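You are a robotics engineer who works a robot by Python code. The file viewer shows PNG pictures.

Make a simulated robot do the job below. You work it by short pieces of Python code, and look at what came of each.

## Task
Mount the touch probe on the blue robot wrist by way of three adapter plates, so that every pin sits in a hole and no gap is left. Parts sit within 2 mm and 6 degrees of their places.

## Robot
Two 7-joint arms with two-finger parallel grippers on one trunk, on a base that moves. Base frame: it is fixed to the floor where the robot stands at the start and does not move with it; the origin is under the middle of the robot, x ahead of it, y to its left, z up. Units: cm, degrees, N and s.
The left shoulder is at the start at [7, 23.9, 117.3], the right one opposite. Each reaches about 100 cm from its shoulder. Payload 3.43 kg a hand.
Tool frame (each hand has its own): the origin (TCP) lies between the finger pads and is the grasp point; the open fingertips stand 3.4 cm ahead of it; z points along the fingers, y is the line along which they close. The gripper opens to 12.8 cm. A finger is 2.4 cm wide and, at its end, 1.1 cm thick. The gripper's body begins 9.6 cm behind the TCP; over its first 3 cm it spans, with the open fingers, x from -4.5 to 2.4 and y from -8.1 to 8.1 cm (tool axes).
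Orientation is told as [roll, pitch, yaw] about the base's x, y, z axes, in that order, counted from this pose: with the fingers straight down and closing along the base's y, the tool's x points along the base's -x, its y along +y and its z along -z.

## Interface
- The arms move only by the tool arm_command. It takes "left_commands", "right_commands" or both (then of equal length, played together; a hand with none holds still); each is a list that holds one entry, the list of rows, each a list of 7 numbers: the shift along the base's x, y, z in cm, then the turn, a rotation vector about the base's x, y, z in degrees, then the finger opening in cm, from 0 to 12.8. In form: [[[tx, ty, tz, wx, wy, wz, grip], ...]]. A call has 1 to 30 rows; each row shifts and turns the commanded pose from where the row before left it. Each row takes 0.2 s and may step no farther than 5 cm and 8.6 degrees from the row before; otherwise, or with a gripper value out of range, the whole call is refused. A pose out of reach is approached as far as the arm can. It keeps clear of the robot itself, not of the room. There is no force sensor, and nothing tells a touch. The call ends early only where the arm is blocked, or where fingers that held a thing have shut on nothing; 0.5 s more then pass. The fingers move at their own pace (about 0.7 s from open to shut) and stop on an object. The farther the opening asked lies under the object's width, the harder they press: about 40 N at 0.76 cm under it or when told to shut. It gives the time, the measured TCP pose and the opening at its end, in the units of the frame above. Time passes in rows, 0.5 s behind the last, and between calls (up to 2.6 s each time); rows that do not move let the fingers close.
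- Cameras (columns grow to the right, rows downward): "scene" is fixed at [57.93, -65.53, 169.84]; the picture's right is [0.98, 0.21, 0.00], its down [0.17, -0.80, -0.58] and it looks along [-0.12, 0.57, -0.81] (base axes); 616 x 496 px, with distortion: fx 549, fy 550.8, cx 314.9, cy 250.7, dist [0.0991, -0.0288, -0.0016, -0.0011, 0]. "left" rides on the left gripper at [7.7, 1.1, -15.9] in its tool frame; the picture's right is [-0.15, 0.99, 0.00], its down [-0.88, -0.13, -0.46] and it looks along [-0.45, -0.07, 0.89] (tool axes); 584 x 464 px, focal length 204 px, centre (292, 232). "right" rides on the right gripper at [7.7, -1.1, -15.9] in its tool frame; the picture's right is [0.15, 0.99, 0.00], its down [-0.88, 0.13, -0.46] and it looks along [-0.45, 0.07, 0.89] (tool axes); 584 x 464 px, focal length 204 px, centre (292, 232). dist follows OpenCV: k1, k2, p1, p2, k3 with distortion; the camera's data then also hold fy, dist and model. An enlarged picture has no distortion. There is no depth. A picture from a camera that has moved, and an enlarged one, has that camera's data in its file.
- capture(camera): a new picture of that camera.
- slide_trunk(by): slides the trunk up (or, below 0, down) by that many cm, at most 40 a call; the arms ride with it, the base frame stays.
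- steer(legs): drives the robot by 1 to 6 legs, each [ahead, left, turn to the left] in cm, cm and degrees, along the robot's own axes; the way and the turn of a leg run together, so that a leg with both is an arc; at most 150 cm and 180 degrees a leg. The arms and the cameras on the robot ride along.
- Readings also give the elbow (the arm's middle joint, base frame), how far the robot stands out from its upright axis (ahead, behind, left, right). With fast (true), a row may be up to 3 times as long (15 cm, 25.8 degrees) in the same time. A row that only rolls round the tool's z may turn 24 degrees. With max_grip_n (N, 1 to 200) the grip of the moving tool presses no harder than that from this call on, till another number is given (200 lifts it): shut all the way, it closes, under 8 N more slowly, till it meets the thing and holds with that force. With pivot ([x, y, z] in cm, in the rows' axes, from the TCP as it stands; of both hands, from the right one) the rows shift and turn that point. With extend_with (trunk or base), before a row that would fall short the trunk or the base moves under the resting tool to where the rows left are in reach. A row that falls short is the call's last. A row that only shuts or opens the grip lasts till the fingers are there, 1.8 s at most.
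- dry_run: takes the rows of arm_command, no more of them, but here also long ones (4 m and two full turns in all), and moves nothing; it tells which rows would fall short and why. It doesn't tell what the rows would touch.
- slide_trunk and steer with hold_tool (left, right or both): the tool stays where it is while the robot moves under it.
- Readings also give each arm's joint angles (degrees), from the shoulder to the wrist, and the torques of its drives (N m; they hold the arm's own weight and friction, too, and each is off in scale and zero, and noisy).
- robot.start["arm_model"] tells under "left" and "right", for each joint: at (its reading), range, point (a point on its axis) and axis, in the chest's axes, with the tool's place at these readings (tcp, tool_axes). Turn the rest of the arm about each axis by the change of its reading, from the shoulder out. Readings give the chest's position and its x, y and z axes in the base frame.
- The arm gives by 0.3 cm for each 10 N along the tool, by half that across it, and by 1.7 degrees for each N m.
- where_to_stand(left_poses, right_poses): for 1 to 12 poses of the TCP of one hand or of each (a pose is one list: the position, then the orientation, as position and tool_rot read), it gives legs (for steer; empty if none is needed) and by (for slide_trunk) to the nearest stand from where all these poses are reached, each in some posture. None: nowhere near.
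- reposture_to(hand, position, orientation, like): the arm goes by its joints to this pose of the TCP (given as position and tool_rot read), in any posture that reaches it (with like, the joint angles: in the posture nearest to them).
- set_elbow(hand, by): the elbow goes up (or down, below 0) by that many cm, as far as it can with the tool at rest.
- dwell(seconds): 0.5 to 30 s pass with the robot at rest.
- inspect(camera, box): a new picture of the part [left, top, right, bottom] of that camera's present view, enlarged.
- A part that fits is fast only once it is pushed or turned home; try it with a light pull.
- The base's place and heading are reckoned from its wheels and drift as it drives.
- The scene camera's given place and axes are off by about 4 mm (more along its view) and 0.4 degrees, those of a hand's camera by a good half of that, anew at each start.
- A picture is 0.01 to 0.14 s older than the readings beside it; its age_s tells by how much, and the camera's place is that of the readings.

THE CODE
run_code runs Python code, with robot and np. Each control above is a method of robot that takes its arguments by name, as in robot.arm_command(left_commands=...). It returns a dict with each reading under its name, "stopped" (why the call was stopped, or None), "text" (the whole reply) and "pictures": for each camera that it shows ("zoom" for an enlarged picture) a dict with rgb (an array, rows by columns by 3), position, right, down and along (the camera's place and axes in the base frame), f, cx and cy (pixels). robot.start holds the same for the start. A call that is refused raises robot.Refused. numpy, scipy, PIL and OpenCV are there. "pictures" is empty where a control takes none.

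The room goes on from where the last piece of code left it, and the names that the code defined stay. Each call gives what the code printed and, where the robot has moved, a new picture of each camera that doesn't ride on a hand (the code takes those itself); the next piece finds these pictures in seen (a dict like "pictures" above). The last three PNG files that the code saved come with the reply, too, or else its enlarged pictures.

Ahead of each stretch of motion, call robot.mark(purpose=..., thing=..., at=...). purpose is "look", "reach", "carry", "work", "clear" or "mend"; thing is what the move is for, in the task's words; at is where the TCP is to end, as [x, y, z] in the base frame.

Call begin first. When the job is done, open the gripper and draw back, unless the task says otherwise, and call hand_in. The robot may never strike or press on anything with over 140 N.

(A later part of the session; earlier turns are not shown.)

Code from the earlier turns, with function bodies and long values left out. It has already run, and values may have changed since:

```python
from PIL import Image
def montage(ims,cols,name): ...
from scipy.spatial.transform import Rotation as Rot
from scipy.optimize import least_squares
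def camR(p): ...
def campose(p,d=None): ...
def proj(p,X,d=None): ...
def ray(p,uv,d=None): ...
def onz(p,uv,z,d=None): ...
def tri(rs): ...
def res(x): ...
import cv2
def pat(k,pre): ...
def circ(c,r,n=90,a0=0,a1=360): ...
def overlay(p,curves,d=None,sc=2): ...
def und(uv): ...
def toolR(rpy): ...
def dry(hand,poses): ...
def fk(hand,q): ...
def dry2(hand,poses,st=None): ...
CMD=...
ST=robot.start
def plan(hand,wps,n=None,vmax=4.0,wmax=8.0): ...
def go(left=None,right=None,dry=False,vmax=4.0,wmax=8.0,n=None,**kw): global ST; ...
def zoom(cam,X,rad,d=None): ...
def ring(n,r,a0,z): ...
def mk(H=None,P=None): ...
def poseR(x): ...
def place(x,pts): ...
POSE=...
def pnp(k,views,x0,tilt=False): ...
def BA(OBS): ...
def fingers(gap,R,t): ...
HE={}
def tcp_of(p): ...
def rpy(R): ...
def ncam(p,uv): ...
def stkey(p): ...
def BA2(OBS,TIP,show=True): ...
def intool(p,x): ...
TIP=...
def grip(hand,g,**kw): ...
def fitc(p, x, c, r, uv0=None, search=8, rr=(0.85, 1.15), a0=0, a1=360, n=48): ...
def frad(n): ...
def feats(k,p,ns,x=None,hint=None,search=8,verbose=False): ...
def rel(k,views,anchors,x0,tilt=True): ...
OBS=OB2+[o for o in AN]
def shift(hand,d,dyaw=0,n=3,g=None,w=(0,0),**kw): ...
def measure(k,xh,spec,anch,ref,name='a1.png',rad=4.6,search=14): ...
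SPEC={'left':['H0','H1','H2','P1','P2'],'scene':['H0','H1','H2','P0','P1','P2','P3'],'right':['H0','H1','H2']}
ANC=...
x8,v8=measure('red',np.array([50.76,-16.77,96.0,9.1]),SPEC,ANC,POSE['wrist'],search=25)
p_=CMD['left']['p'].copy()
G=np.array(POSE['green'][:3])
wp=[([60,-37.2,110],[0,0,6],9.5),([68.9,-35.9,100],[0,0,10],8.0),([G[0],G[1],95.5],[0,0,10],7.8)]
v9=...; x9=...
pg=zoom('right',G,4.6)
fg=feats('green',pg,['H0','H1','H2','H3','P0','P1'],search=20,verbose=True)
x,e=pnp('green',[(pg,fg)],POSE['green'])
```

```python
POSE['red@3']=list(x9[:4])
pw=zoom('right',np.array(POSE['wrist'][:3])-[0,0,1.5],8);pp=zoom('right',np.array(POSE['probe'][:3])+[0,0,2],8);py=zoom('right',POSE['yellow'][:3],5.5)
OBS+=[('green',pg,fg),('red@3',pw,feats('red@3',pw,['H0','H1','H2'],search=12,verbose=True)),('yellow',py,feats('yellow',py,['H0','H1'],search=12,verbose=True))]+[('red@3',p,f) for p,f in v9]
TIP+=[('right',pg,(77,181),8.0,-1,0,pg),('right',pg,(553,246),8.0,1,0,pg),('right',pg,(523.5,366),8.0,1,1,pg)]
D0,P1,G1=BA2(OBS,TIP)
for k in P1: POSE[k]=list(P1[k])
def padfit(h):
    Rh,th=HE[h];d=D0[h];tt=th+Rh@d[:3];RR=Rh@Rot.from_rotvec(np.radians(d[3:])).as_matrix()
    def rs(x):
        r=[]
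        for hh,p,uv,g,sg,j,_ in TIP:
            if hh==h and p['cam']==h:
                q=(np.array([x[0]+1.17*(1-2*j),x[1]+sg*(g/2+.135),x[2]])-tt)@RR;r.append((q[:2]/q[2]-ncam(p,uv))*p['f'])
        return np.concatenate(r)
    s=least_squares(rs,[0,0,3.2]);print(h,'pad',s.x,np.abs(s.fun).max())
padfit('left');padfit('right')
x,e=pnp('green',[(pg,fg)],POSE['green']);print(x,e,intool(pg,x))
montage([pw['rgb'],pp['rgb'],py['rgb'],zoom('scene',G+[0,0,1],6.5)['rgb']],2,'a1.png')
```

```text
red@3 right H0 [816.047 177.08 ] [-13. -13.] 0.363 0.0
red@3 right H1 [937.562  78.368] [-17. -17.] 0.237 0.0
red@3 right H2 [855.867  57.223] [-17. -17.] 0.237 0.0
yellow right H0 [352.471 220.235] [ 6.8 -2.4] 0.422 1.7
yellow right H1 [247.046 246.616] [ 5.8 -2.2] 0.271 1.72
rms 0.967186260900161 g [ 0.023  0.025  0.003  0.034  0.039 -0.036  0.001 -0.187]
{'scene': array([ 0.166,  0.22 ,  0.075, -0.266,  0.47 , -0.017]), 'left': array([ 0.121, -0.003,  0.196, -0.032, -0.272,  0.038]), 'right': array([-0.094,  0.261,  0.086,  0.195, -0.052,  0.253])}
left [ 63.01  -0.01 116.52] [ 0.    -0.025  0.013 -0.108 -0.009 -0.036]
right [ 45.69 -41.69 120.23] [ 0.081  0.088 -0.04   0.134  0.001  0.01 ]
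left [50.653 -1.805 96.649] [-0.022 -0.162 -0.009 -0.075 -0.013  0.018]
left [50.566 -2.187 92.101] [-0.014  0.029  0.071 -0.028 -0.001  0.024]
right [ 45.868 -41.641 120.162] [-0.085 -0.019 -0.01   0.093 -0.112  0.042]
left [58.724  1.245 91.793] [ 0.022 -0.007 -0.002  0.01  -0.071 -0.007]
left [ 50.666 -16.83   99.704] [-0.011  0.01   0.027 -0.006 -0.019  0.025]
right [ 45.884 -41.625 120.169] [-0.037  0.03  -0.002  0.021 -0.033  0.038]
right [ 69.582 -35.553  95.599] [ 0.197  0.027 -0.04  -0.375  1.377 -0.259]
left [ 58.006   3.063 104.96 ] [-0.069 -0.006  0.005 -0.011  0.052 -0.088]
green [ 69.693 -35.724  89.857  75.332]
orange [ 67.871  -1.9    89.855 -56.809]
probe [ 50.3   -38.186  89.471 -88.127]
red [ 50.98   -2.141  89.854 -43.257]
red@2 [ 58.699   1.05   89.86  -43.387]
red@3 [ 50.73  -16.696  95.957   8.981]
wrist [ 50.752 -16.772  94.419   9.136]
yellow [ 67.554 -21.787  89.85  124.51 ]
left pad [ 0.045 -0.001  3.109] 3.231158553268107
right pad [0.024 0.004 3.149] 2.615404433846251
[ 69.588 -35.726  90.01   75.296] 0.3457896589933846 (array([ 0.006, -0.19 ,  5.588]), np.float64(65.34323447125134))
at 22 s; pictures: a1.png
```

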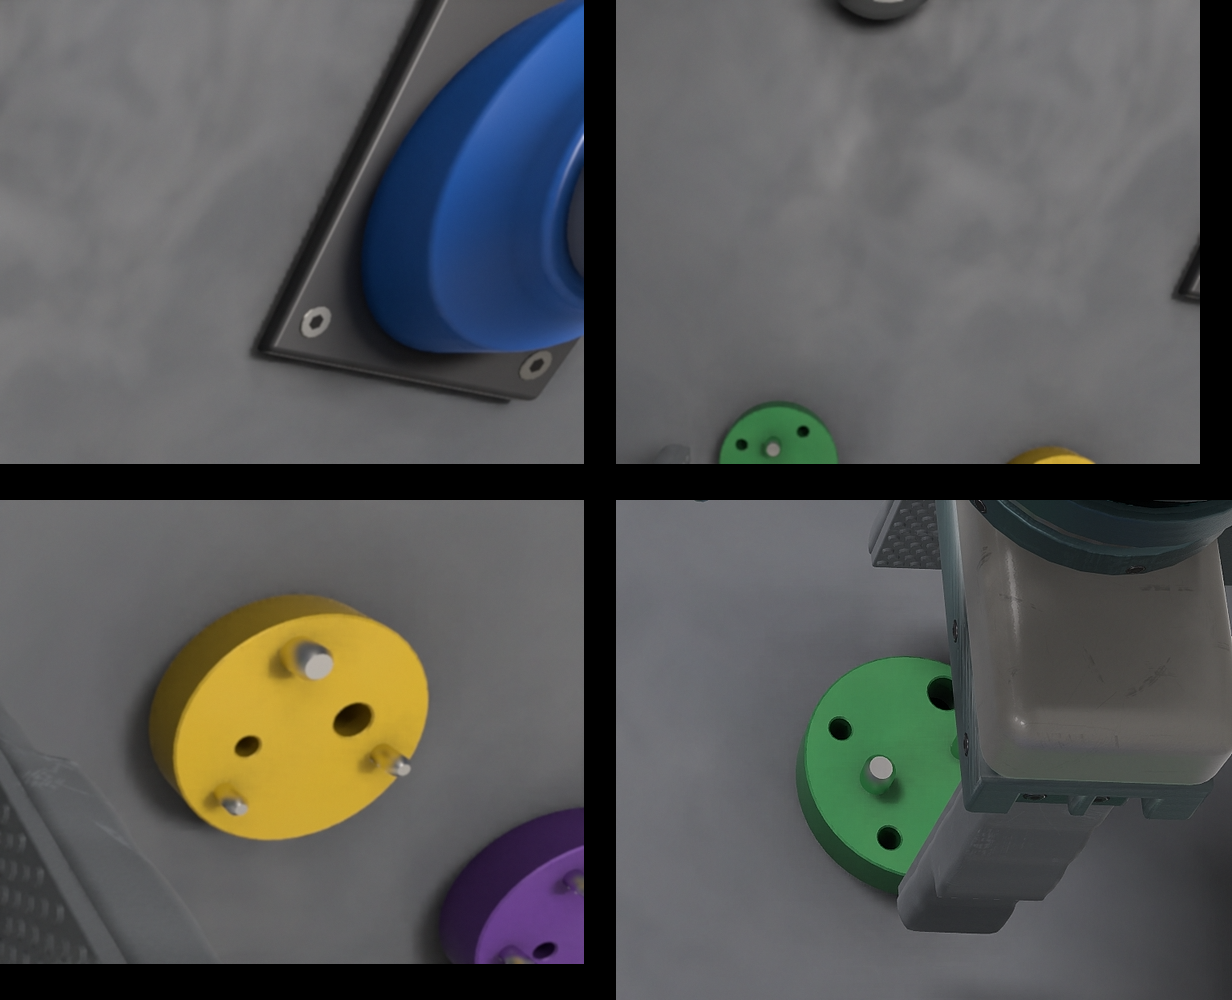

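```python
_feats=feats
def feats(k,p,ns,*a,**kw):
    f=_feats(k,p,ns,*a,**kw);H,Wd=p['rgb'].shape[:2]
    g={n:u for n,u in f.items() if 8<u[0]<Wd-8 and 8<u[1]<H-8}
    if len(g)<len(f): print('outside',k,p['cam'],set(f)-set(g))
    return g
OBS=[o for o in OBS if o[1] is not pw]+[('wrist',pw,feats('wrist',pw,['D','C'],hint={'D':(316,321.5),'C':(536,365)},verbose=True))]
D0,P1,G1=BA2(OBS,TIP)
for k in P1: POSE[k]=list(P1[k])
padfit('left');padfit('right')
x,e=pnp('green',[(pg,fg)],POSE['green']);ih,_=intool(pg,x);print(x,e,ih)
dlt=CMD['right']['R']@(ih-[0.04,0,1.92]);print(dlt)
assert abs(dlt[2]+3.7)<.2 and np.abs(dlt[:2]).max()<.35
shift('right',dlt,n=5,g=7.4)
pg2=zoom('right',G,4.2);fg2=feats('green',pg2,['H0','H1','H2','H3','P0','P1'],search=20)
x,e=pnp('green',[(pg2,fg2)],POSE['green']);print(x,e,intool(pg2,x),tcp_of(pg2)[0],rpy(tcp_of(pg2)[1]))
Image.fromarray(pg2['rgb']).save('a1.png')
```

```text
wrist right D [316.  321.9] [ 5.463 -2.867] 0.486 1.26
wrist right C [536.  365.8] [ 6.734 -1.703] 0.481 0.98
rms 0.7772047149557593 g [ 0.022  0.023  0.003  0.035  0.038 -0.036 -0.    -0.176]
{'scene': array([ 0.232,  0.184,  0.05 , -0.285,  0.437, -0.006]), 'left': array([ 0.122, -0.008,  0.209, -0.036, -0.275,  0.031]), 'right': array([-0.12 ,  0.209,  0.1  ,  0.063,  0.015,  0.233])}
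left [ 63.01  -0.01 116.52] [ 0.003 -0.012  0.023 -0.104 -0.014 -0.031]
right [ 45.69 -41.69 120.23] [ 0.084  0.092 -0.03   0.073  0.101 -0.03 ]
left [50.653 -1.805 96.649] [-0.017 -0.154 -0.004 -0.072 -0.012  0.019]
left [50.566 -2.187 92.101] [-0.008  0.035  0.075 -0.023  0.003  0.025]
right [ 45.868 -41.641 120.162] [-0.08  -0.012  0.001  0.027 -0.009  0.   ]
left [58.724  1.245 91.793] [ 0.029  0.001  0.     0.011 -0.071 -0.006]
left [ 50.666 -16.83   99.704] [-0.004  0.013  0.031 -0.005 -0.028  0.022]
right [ 45.884 -41.625 120.169] [-0.051  0.018 -0.006 -0.009  0.033 -0.002]
right [ 69.582 -35.553  95.599] [ 0.11   0.002 -0.114  0.001 -0.004  0.009]
left [ 58.006   3.063 104.96 ] [-0.063 -0.013  0.013 -0.028  0.054 -0.073]
green [ 69.714 -35.719  89.847  75.404]
orange [ 67.884  -1.889  89.842 -56.803]
probe [ 50.313 -38.182  89.46  -88.119]
red [ 50.988  -2.131  89.845 -43.247]
red@2 [ 58.708   1.059  89.849 -43.381]
red@3 [ 50.747 -16.696  95.976   9.026]
wrist [ 50.763 -16.764  94.41    9.135]
yellow [ 67.568 -21.78   89.839 124.525]
left pad [ 0.042 -0.001  3.123] 3.2939140088981103
right pad [0.021 0.004 3.167] 2.775399146666301
[ 69.593 -35.725  89.999  75.335] 0.30258678967752023 [ 0.   -0.19  5.6 ]
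[ 0.072 -0.18  -3.68 ]
right rows 5 cmd [ 69.804 -35.901  91.82 ] [ 0.  0. 10.] got [69.68, -35.68, 91.85] [-0.1, 0.0, 10.0] 7.38 
  q [-66.3, 143.3, 42.9, 79.7, -63.2, 63.6, -161.2] tq [25.78, 4.3, 8.14, -4.46, 0.05, -0.05, 0.03]
t 23.3 stopped None chest [0.51, -0.13, 117.31] [0.17, -0.1, 0.1]
[ 69.678 -35.91   90.024  75.292] 0.37301892498875827 (array([ 0.098, -0.073,  2.037]), np.float64(65.33886572270366)) [ 69.764 -35.819  92.06 ] [-0.037  0.079  9.953]
at 23 s; pictures: scene, a1.png
```

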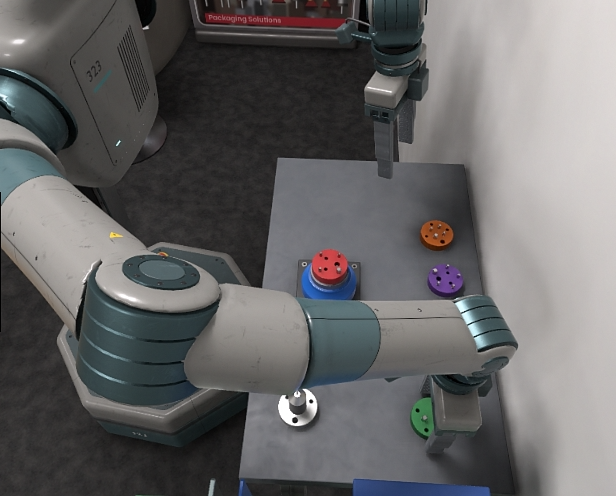

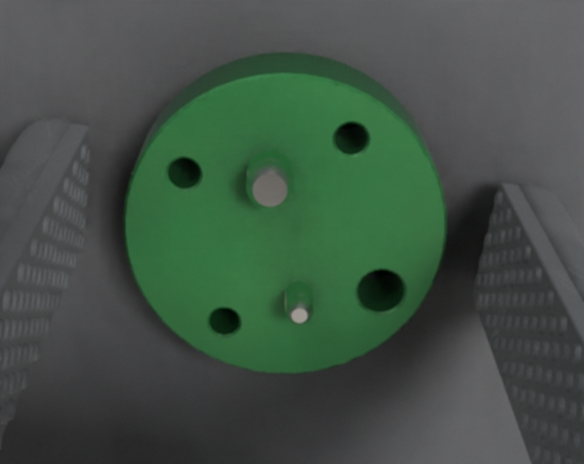

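```python
grip('right',0,max_grip_n=7.5)
pg3=zoom('right',G,4.2);fg3=feats('green',pg3,['H0','H1','H2','H3','P0','P1'],search=20)
x,e=pnp('green',[(pg3,fg3)],POSE['green']);ih,dy=intool(pg3,x);print(x,e,ih,dy)
Image.fromarray(pg3['rgb']).save('a1.png')
TG=np.array(POSE['red@3'])+[0,0,0,-45]
yaw=TG[3]-dy;Rg=toolR([0,0,yaw]);seat=TG[:3]+[0,0,1.6]-Rg@ih;print(yaw,seat)
hv=seat+[0.1,-0.1,1.6];p_=CMD['right']['p']
wp=[(p_+[-0.3,0.1,3.5],[0,0,7],0),([63,-31,101.8],[0,0,-32],0),(hv+[1.3,-1.2,1.3],[0,0,yaw+6],0),(hv,Rg,0)]
go(right=wp,dry=True,vmax=3.0);
```

```text
right rows 1 cmd [ 69.804 -35.901  91.82 ] [ 0.  0. 10.] got [69.68, -35.71, 91.84] [0.1, 0.2, 10.0] 5.74 
  q [-66.4, 143.3, 43.0, 79.4, -62.9, 63.8, -161.6] tq [25.94, 4.27, 8.06, -4.87, -0.02, -0.07, 0.03]
t 24.9 stopped None chest [0.51, -0.12, 117.31] [0.17, -0.1, 0.1]
[ 69.618 -35.69   90.042  75.201] 0.38265234139741244 [ 0.077 -0.015  2.032] 65.18720944974127
-101.16130126309163 [ 50.746 -16.774  99.608]
19 every row is in reach
at 25 s; pictures: scene, a1.png
```

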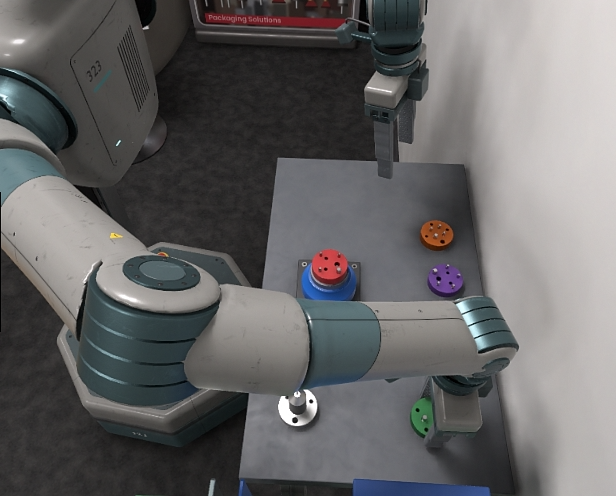

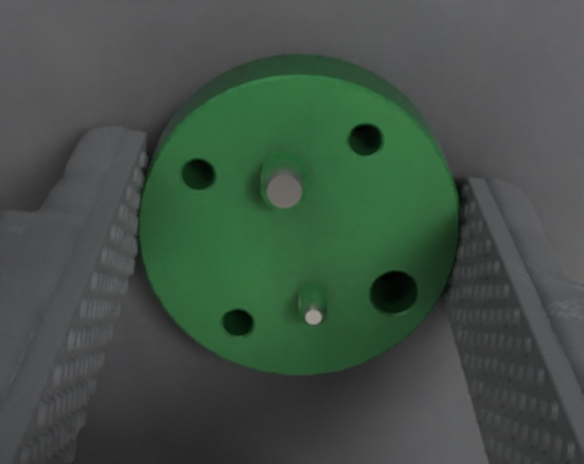

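```python
robot.mark(purpose='carry',thing='green adapter plate',at=[float(v) for v in seat])
go(right=wp,vmax=3.0)
xh=np.r_[np.array(ST['right_position'])+toolR(ST['right_tool_rot'])@ih,TG[3]]
SPEC={'right':['H0','H1','H2','H3','P0','P1'],'scene':['H0','H1','H2','H3','P0','P1'],'left':['H1','H2','H3']}
ANC=[('right','wrist',['B','C']),('right','yellow',['H0','H1']),('left','wrist',['C']),('left','orange',['H0','H1','H2','H3']),('left','yellow',['H0','H1'])]
xg,vg=measure('green',xh,SPEC,ANC,TG,search=20)
```

```text
right rows 19 cmd [ 50.846 -16.874 101.208] [   0.       0.    -101.161] got [50.78, -16.61, 101.43] [-0.1, 0.2, -101.1] 5.75 
  q [-53.2, 146.3, 55.0, 120.0, -68.2, 65.5, -6.8] tq [21.3, 2.88, 8.61, -4.35, 0.08, -0.07, 0.01]
t 29.7 stopped None chest [0.45, -0.04, 117.13] [0.17, -0.1, 0.1]
green [ 50.814 -16.726  99.227 -35.85    0.158   0.305] sd [0.005 0.014 0.02  0.106 0.237 0.234] rms 0.82 E [-0.119 -0.073 -0.17  -0.074  0.143 -0.116  0.234 -0.036  0.324 -0.058  0.116  0.012]
 in tool right (array([ 0.062, -0.016,  2.064]), np.float64(65.29933711777352)) 0.57
offset [ 0.067 -0.03   3.251  0.124]
at 30 s; pictures: scene, a1.png
```

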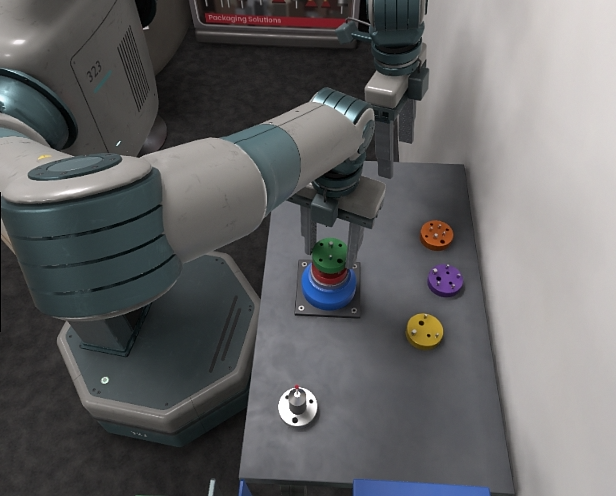

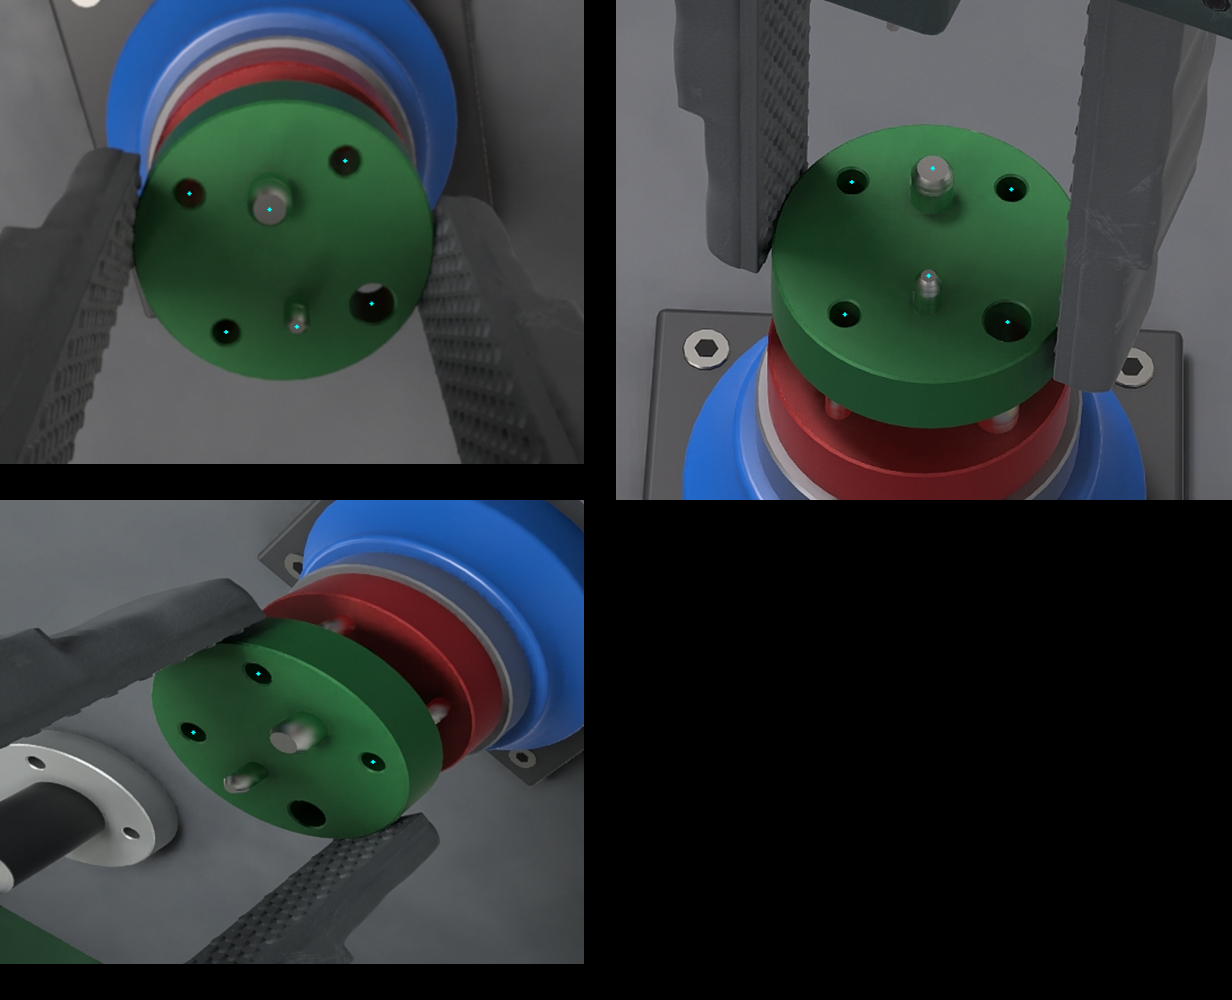

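```python
shift('right',[-0.06,0.0,-0.6],n=3)
SPEC['left']=['H0','H1','H2','H3']
ANC.append(('left','probe',['H1','H2']))
xg,vg=measure('green',xg[:4]+[-.06,0,-.6,0],SPEC,ANC,TG,search=20,name='a2.png')
o=xg[:3]-TG[:3]
if np.hypot(o[0],o[1])<0.09:
    shift('right',[-o[0]*.7,-o[1]*.5,-(o[2]-1.6)-0.18],n=6)
    xg,vg=measure('green',TG+[0,0,1.6,0],SPEC,ANC,TG,search=25)
```

```text
right rows 3 cmd [ 50.786 -16.874 100.608] [   0.       0.    -101.161] got [50.56, -16.67, 100.8] [0.0, -0.2, -101.1] 5.75 
  q [-53.5, 146.8, 54.5, 120.4, -69.0, 64.9, -5.9] tq [21.16, 3.62, 8.36, -3.81, -0.03, -0.13, 0.08]
t 30.7 stopped None chest [0.45, -0.05, 117.13] [0.17, -0.1, 0.1]
green [ 50.651 -16.712  98.592 -35.871  -0.379   0.293] sd [0.005 0.012 0.018 0.102 0.219 0.212] rms 0.77 E [-0.01  -0.028 -0.162  0.003 -0.036 -0.105  0.207  0.025  0.037 -0.064  0.071  0.043]
 in tool right (array([ 0.07 , -0.017,  2.052]), np.float64(65.36050231827093)) 0.42
 in tool left (array([  2.799, -20.958,   6.256]), np.float64(-20.90096714330152)) 0.22
offset [-0.095 -0.016  2.616  0.103]
at 31 s; pictures: scene, a2.png
```

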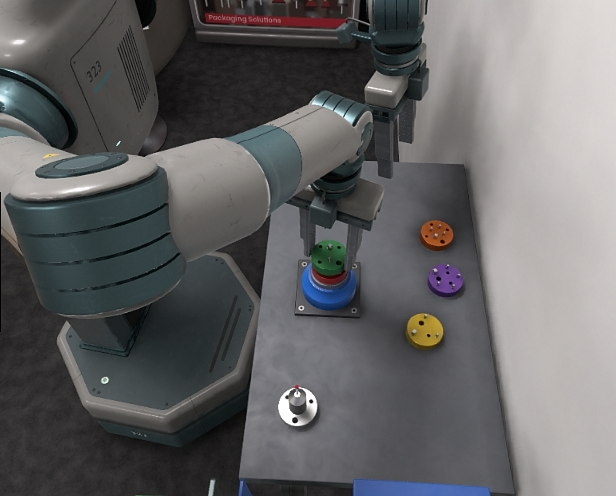

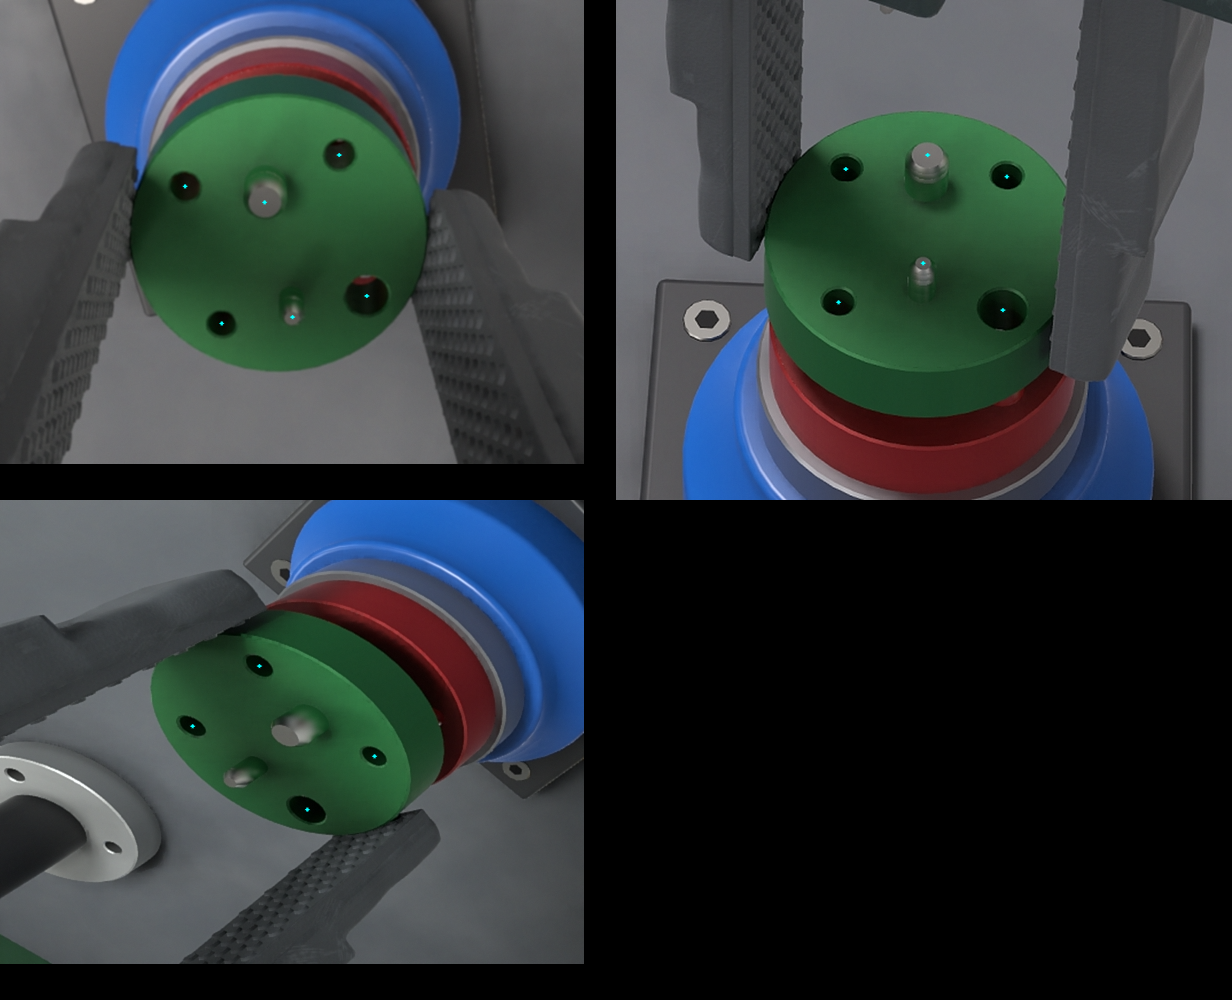

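```python
c_=CMD['right']
go(right=[(c_['p']+[0.08,0,-0.12],c_['R'],0),(c_['p']+[0.1,0,-1.2],c_['R'],0)],n=7)
xg,vg=measure('green',TG+[0,0,1.6,0],SPEC,ANC,TG,search=25)
```

```text
right rows 7 cmd [ 50.886 -16.874  99.408] [   0.       0.    -101.161] got [50.85, -16.61, 99.8] [0.0, -0.2, -101.1] 5.75 
  q [-55.1, 146.6, 54.8, 120.5, -70.8, 64.8, -5.1] tq [19.58, 3.31, 7.57, -3.14, 0.14, -0.4, 0.06]
t 32.3 stopped None chest [0.45, -0.07, 117.31] [0.17, -0.1, 0.1]
green [ 50.808 -16.735  97.638 -35.994  -0.207  -0.04 ] sd [0.005 0.012 0.017 0.105 0.227 0.218] rms 0.93 E [ 0.003 -0.031 -0.163 -0.005 -0.046 -0.109  0.166  0.038  0.173 -0.043  0.194 -0.04 ]
 in tool right (array([ 0.097, -0.023,  1.974]), np.float64(65.15417860125612)) 0.57
 in tool left (array([  2.745, -20.979,   7.298]), np.float64(-20.99681524120476)) 0.1
offset [ 0.062 -0.039  1.662 -0.02 ]
at 32 s; pictures: scene, a1.png
```

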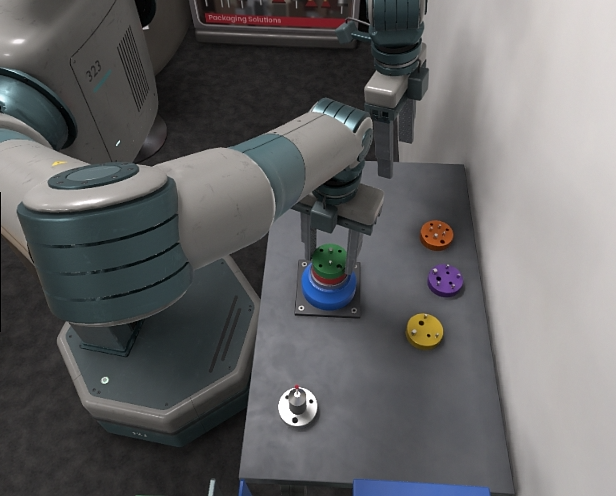

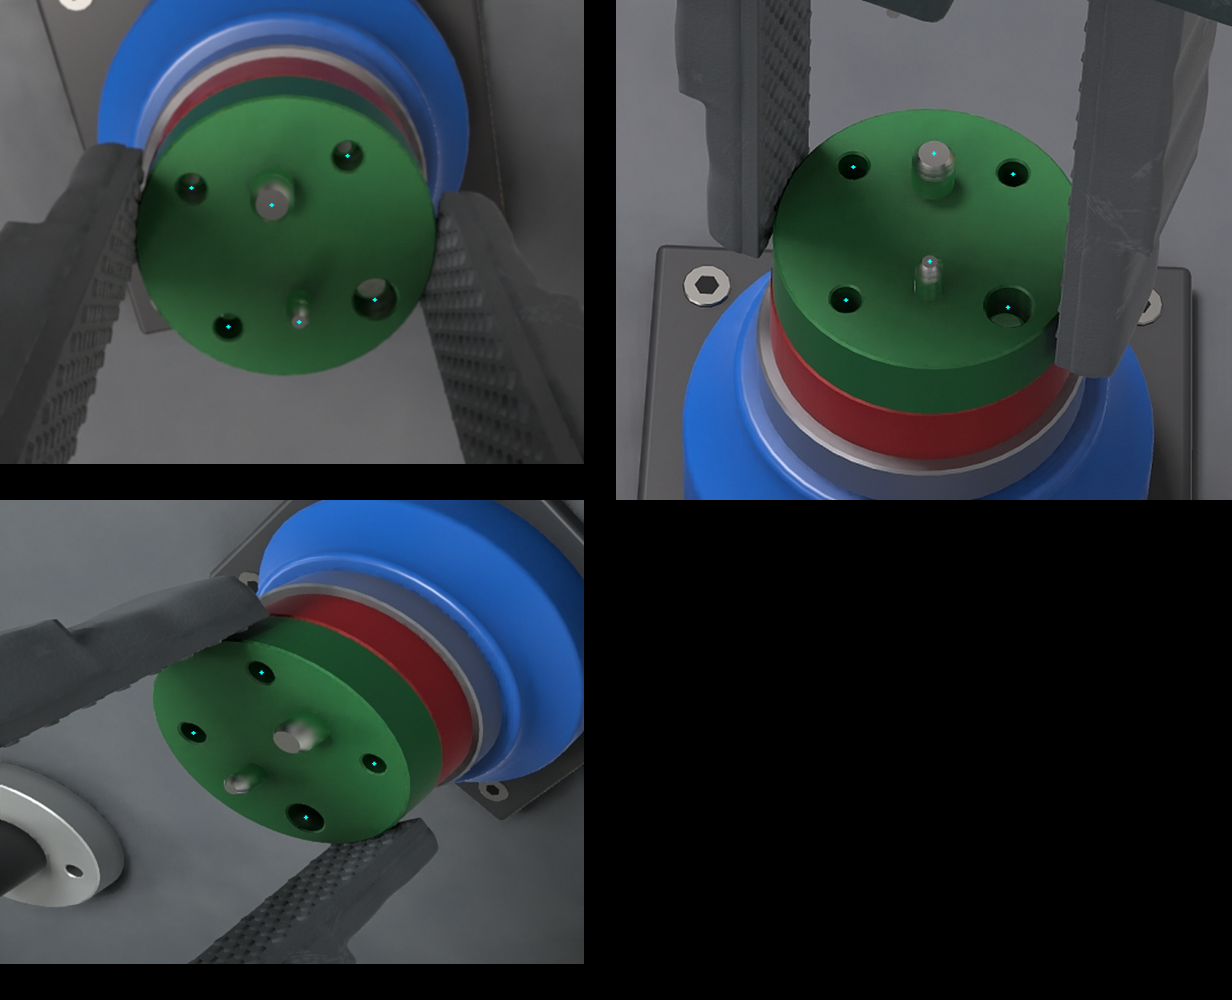

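```python
p_=CMD['right']['p'].copy()
wp=[(p_+[0,-0.2,4.2],[0,0,-100],8.0),([48.5,-25,106],[0,0,-66],7.5),([44.5,-39.5,106],[0,0,-8],6.5)]
robot.mark(purpose='clear',thing='green adapter plate',at=[44.5,-39.5,106])
grip('right',7.8)
go(right=wp)
Y=np.array(POSE['yellow'][:3]);Ry=toolR([0,-8,-30]);gy=Y-[0,0,.55]-Ry@[0.04,0,2.565];print(gy)
wp=[([63.5,-11.5,102],[0,-8,-25],8.0),(gy+[-.1,.6,6],[0,-8,-30],7.8),(gy+[.15,-.1,3.6],Ry,7.6)]
go(left=wp,dry=True)
robot.mark(purpose='reach',thing='yellow adapter plate',at=[float(v) for v in gy])
go(left=wp)
py=zoom('left',Y,4.6);fy=feats('yellow',py,['H0','H1','P0','P1','P2'],search=20,verbose=True)
x,e=pnp('yellow',[(py,fy)],POSE['yellow']);print(x,e,intool(py,x),tcp_of(py)[0],rpy(tcp_of(py)[1]))
Image.fromarray(py['rgb']).save('a1.png')
xg,vg=measure('green',xg,{'scene':['H0','H1','H2','H3','P0','P1'],'right':['H0','H2','H3']},[('right','wrist',['A','B']),('right','probe',['H0','H2'])],TG,name='a2.png')
```

```text
right rows 1 cmd [ 50.886 -16.874  99.408] [   0.       0.    -101.161] got [50.69, -16.68, 99.62] [0.0, -0.2, -101.1] 7.81 
  q [-55.3, 146.7, 54.7, 120.6, -71.0, 64.6, -4.9] tq [21.76, 2.92, 8.41, -3.49, 0.05, -0.08, 0.08]
t 32.9 stopped None chest [0.49, -0.06, 117.29] [0.17, -0.1, 0.1]
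right rows 17 cmd [ 44.5 -39.5 106. ] [ 0.  0. -8.] got [44.25, -39.46, 106.02] [0.1, -0.1, -7.9] 6.55 
  q [-45.1, 109.6, 58.3, 125.3, -72.5, 91.0, -120.9] tq [13.91, 11.6, 8.67, -3.67, 0.14, -0.02, 0.02]
t 36.9 stopped None chest [0.5, -0.21, 117.47] [0.17, -0.1, 0.1]
[ 67.293 -21.621  91.834]
10 every row is in reach
left rows 10 cmd [ 67.443 -21.721  95.434] [  0.  -8. -30.] got [67.18, -21.56, 95.6] [-0.1, -7.9, -29.9] 7.74 
  q [92.7, -14.7, -91.7, 52.0, -91.4, 83.2, -143.0] tq [28.65, 1.11, 8.19, 1.28, -0.58, -0.43, 0.17]
t 39.5 stopped None chest [0.4, -0.22, 117.34] [0.17, -0.1, 0.1]
yellow left H0 [314.705 173.295] [ 0.4 -6.2] 0.434 1.6
yellow left H1 [279.317 278.019] [ 0.4 -6.2] 0.281 1.74
yellow left P0 [191.342 221.329] [ 0.6 -5. ] 0.293 1.32
yellow left P1 [320.513 339.473] [ 0.4 -5. ] 0.141 1.33
yellow left P2 [380.534 179.707] [ 0.6 -5. ] 0.145 1.39
[ 67.513 -21.722  89.762 124.497] 0.4989497030830649 (array([0.501, 0.137, 5.658]), np.float64(154.56983304122735)) [ 67.228 -21.696  95.436] [ -0.169  -7.67  -30.073]
green [ 50.809 -16.751  97.66  -36.     -0.271  -0.015] sd [0.006 0.029 0.041 0.16  0.266 0.304] rms 0.47 E [ 0.044 -0.029  0.112  0.04  -0.017 -0.043]
offset [ 0.063 -0.055  1.684 -0.026]
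at 39 s; pictures: scene, a1.png, a2.png
```

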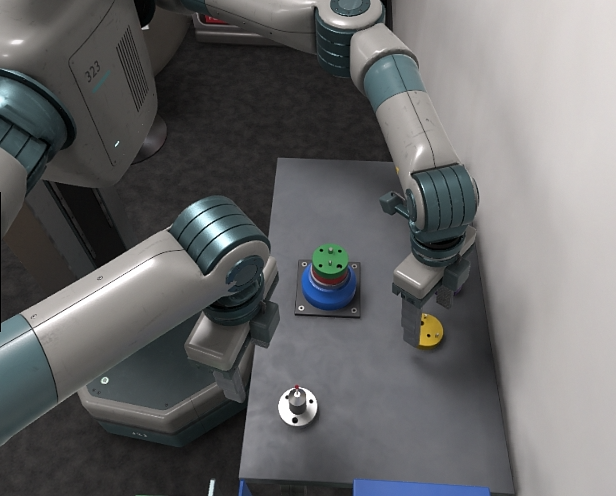

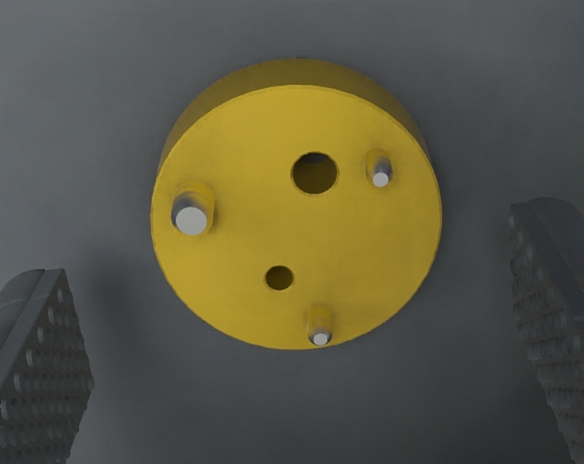

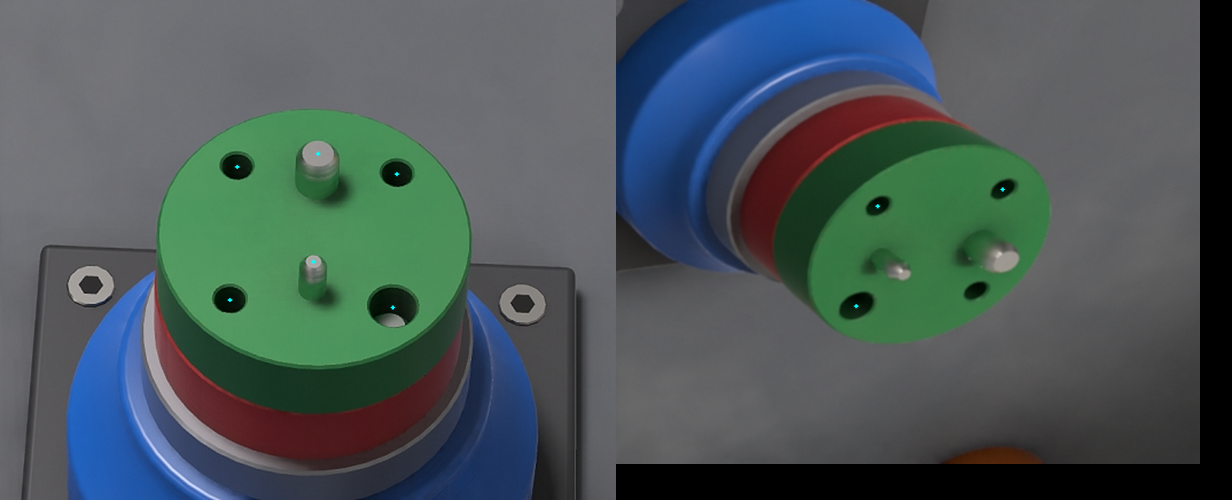

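```python
POSE['green@2']=[50.809,-16.732,97.63,-36.0]
ih,_=intool(py,x);want=np.array([0.04,0,2.565])+Ry.T@[0,0,.55]
dlt=Ry@(ih-want);print(want,dlt)
assert abs(dlt[2]+3.7)<.25 and np.abs(dlt[:2]).max()<.35
shift('left',dlt,n=5,g=7.3)
py2=zoom('left',Y,4.2);fy2=feats('yellow',py2,['H0','H1','P0','P1','P2'],search=20)
x,e=pnp('yellow',[(py2,fy2)],POSE['yellow']);ih,dy=intool(py2,x);print(x,e,ih-want,dy)
if np.abs(ih-want).max()<0.2 and e<1:
    grip('left',0,max_grip_n=7.5)
    py2=zoom('left',Y,4.2);fy2=feats('yellow',py2,['H0','H1','P0','P1','P2'],search=20)
    x,e=pnp('yellow',[(py2,fy2)],POSE['yellow']);ih,dy=intool(py2,x);print(x,e,ih,dy)
Image.fromarray(py2['rgb']).save('a1.png')
```

```text
[-0.037  0.     2.02 ] [ 0.046  0.131 -3.677]
left rows 5 cmd [ 67.489 -21.59   91.757] [  0.  -8. -30.] got [67.33, -21.57, 92.06] [-0.1, -7.9, -29.9] 7.42 
  q [89.9, -14.8, -93.3, 51.5, -92.9, 80.8, -143.2] tq [28.78, 0.03, 8.08, 1.2, -0.59, -0.42, 0.19]
t 40.8 stopped None chest [0.4, -0.21, 117.34] [0.17, -0.1, 0.1]
[ 67.628 -21.664  89.859 124.574] 0.5351923812896698 [ 0.166 -0.073  0.066] 154.5579241990649
left rows 1 cmd [ 67.489 -21.59   91.757] [  0.  -8. -30.] got [67.34, -21.52, 92.04] [0.2, -8.1, -30.0] 5.79 
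  q [89.9, -14.6, -93.4, 51.9, -93.1, 80.6, -142.9] tq [28.86, -0.02, 7.2, 1.74, -0.45, -0.38, 0.29]
t 42.4 stopped None chest [0.39, -0.21, 117.34] [0.17, -0.1, 0.1]
[ 67.628 -21.577  89.813 124.6  ] 0.5497951861688443 [0.145 0.011 2.057] 154.7356290116103
at 42 s; pictures: scene, a1.png
```

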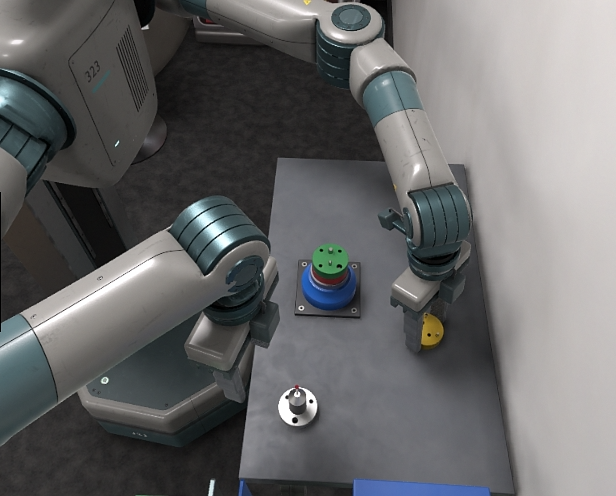

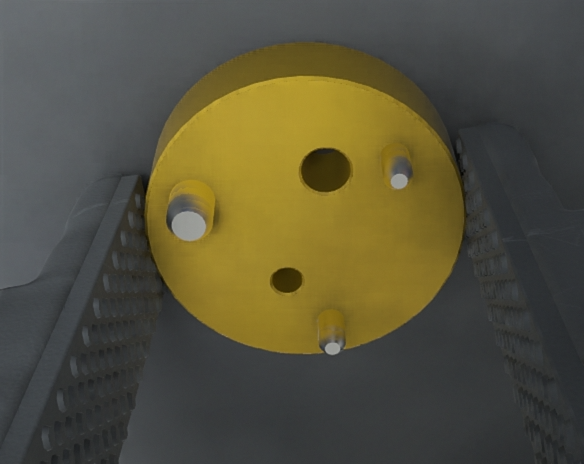

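```python
TY=np.array(POSE['green@2'])+[0,0,0,135]
yaw=TY[3]-dy;Rg=toolR([0,-8,yaw]);seat=TY[:3]+[0,0,1.6]-Rg@ih;print(yaw,seat)
hv=seat+[0.17,-0.04,1.45];p_=CMD['left']['p']
wp=[(p_+[-0.4,0.2,4],[0,-8,-31],0),([61.5,-19.6,103.3],[0,-8,-41],0),(hv+[1.6,-0.4,1.3],[0,-8,yaw+1.5],0),(hv,Rg,0)]
PL=go(left=wp,dry=True,vmax=3.0)
Q=PL['left'][2];print(np.c_[np.hypot(Q[:,0]-TY[0],Q[:,1]-TY[1]),Q[:,2]-3.66-98.55].T)
txt=robot.dry_run(left_commands=[PL['left'][0].tolist()])['text']
assert 'every row' in txt
robot.mark(purpose='carry',thing='yellow adapter plate',at=[float(v) for v in seat])
go(left=wp,vmax=3.0)
xh=np.r_[np.array(ST['left_position'])+toolR(ST['left_tool_rot'])@ih,TY[3]]
SPEC={'left':['H0','H1','P0','P1','P2'],'scene':['H0','H1','P0','P1'],'right':['H0','H1']}
ANC=[('left','wrist',['B']),('left','orange',['H0','H1','H2','H3']),('right','wrist',['A','B']),('right','probe',['H0','H2'])]
xy,vy=measure('yellow',xh,SPEC,ANC,TY,search=20)
```

```text
-55.735629011610314 [ 50.72  -16.621 101.287]
11 every row is in reach
[[ 17.373  17.34   17.132  16.498  15.007  12.969  10.798   8.178   5.169   2.324   0.768   0.107]
 [-10.453  -9.48   -7.609  -4.983  -2.204   0.089   1.139   1.479   1.714   1.822   1.28    0.527]]
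left rows 11 cmd [ 50.89  -16.661 102.737] [  0.     -8.    -55.736] got [50.59, -16.59, 102.86] [0.0, -7.8, -55.4] 5.79 
  q [98.7, -0.9, -85.8, 95.7, -86.3, 87.2, -138.4] tq [26.18, 0.92, 10.03, 0.9, -0.41, -0.39, 0.1]
t 45.1 stopped None chest [0.42, -0.28, 117.43] [0.17, -0.1, 0.1]
yellow [ 50.715 -16.895 100.782  98.936  -0.264   0.368] sd [0.006 0.017 0.024 0.145 0.29  0.302] rms 0.76 E [-0.123 -0.011 -0.048  0.004  0.125 -0.051  0.04  -0.091  0.096 -0.054 -0.007 -0.075]
 in tool left (array([0.143, 0.012, 2.056]), np.float64(154.68875147767008)) 0.56
offset [-0.094 -0.163  3.152 -0.064]
at 45 s; pictures: scene, a1.png
```

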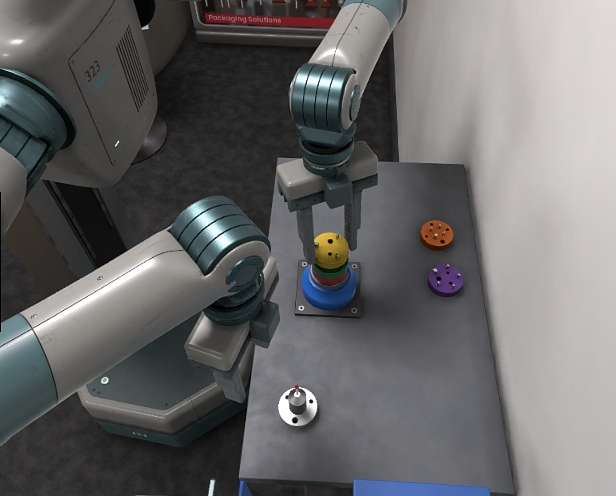

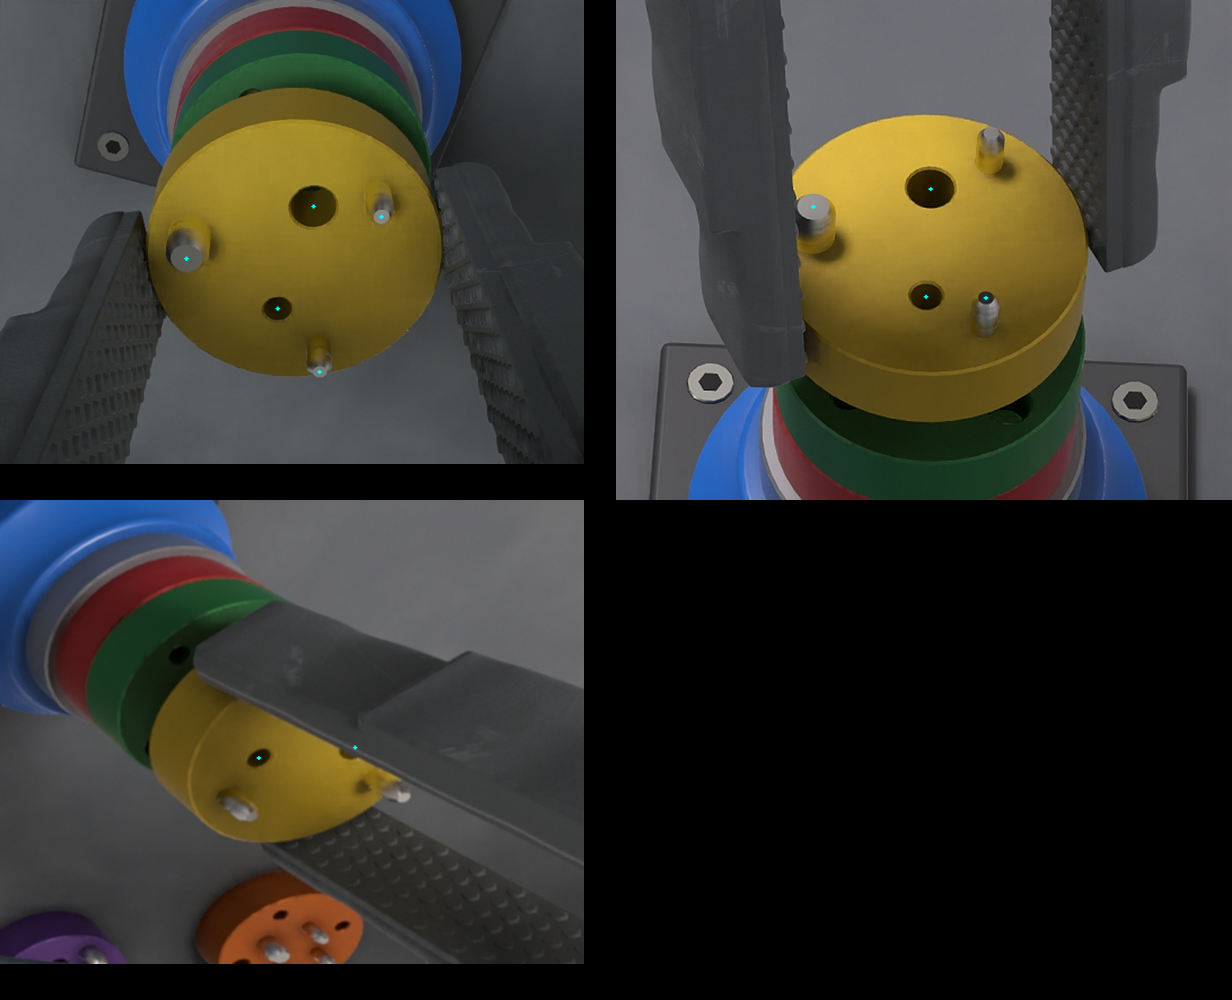

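```python
shift('left',[0.07,0.12,-0.5],n=3)
SPEC['right']=['H1']
ANC[0]=('left','wrist',['A'])
xy,vy=measure('yellow',xy[:4]+[.07,.12,-.5,0],SPEC,ANC,TY,search=20)
def rimcheck(k,p,f,tgt,x0,a_mid,half=45):
    # offset of the held part from the lower rim, from this one picture
    x,e=pnp(k,[(p,f)],x0)
    u,r,sc=fitc(p,tgt,[0,0,0],2.85,None,9,(0.997,1.003),a_mid-half-tgt[3],a_mid+half-tgt[3],60)
    c=onz(p,u,x[2]-(x0[2]-tgt[2]),D0[p['cam']]);print('rim check',(x[:3]-c),r,sc)
    return overlay(p,[circ(c,2.85,30,a_mid-half,a_mid+half)],D0[p['cam']],2)
Image.fromarray(rimcheck('yellow',*vy[0],TY,xy,124)).save('a2.png')
```

```text
left rows 3 cmd [ 50.96  -16.541 102.237] [  0.     -8.    -55.736] got [50.76, -16.57, 102.42] [-0.1, -7.7, -55.4] 5.79 
  q [98.3, -0.7, -86.1, 95.7, -86.6, 87.0, -138.6] tq [26.78, 0.65, 10.75, 1.24, -0.6, -0.51, 0.18]
t 46.1 stopped None chest [0.43, -0.29, 117.43] [0.17, -0.1, 0.1]
yellow [ 50.85  -16.723 100.28   99.019  -0.124   0.512] sd [0.006 0.018 0.025 0.146 0.324 0.297] rms 0.56 E [-0.077  0.055  0.041 -0.037  0.058  0.058  0.035 -0.055  0.111  0.004 -0.014 -0.06 ]
 in tool left (array([0.131, 0.011, 2.081]), np.float64(154.72641827793532)) 0.61
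offset [0.041 0.009 2.65  0.019]
rim check [ 0.094 -0.088  2.65 ] 2.8544410182217645 0.7844868499890683
at 46 s; pictures: scene, a1.png, a2.png
```

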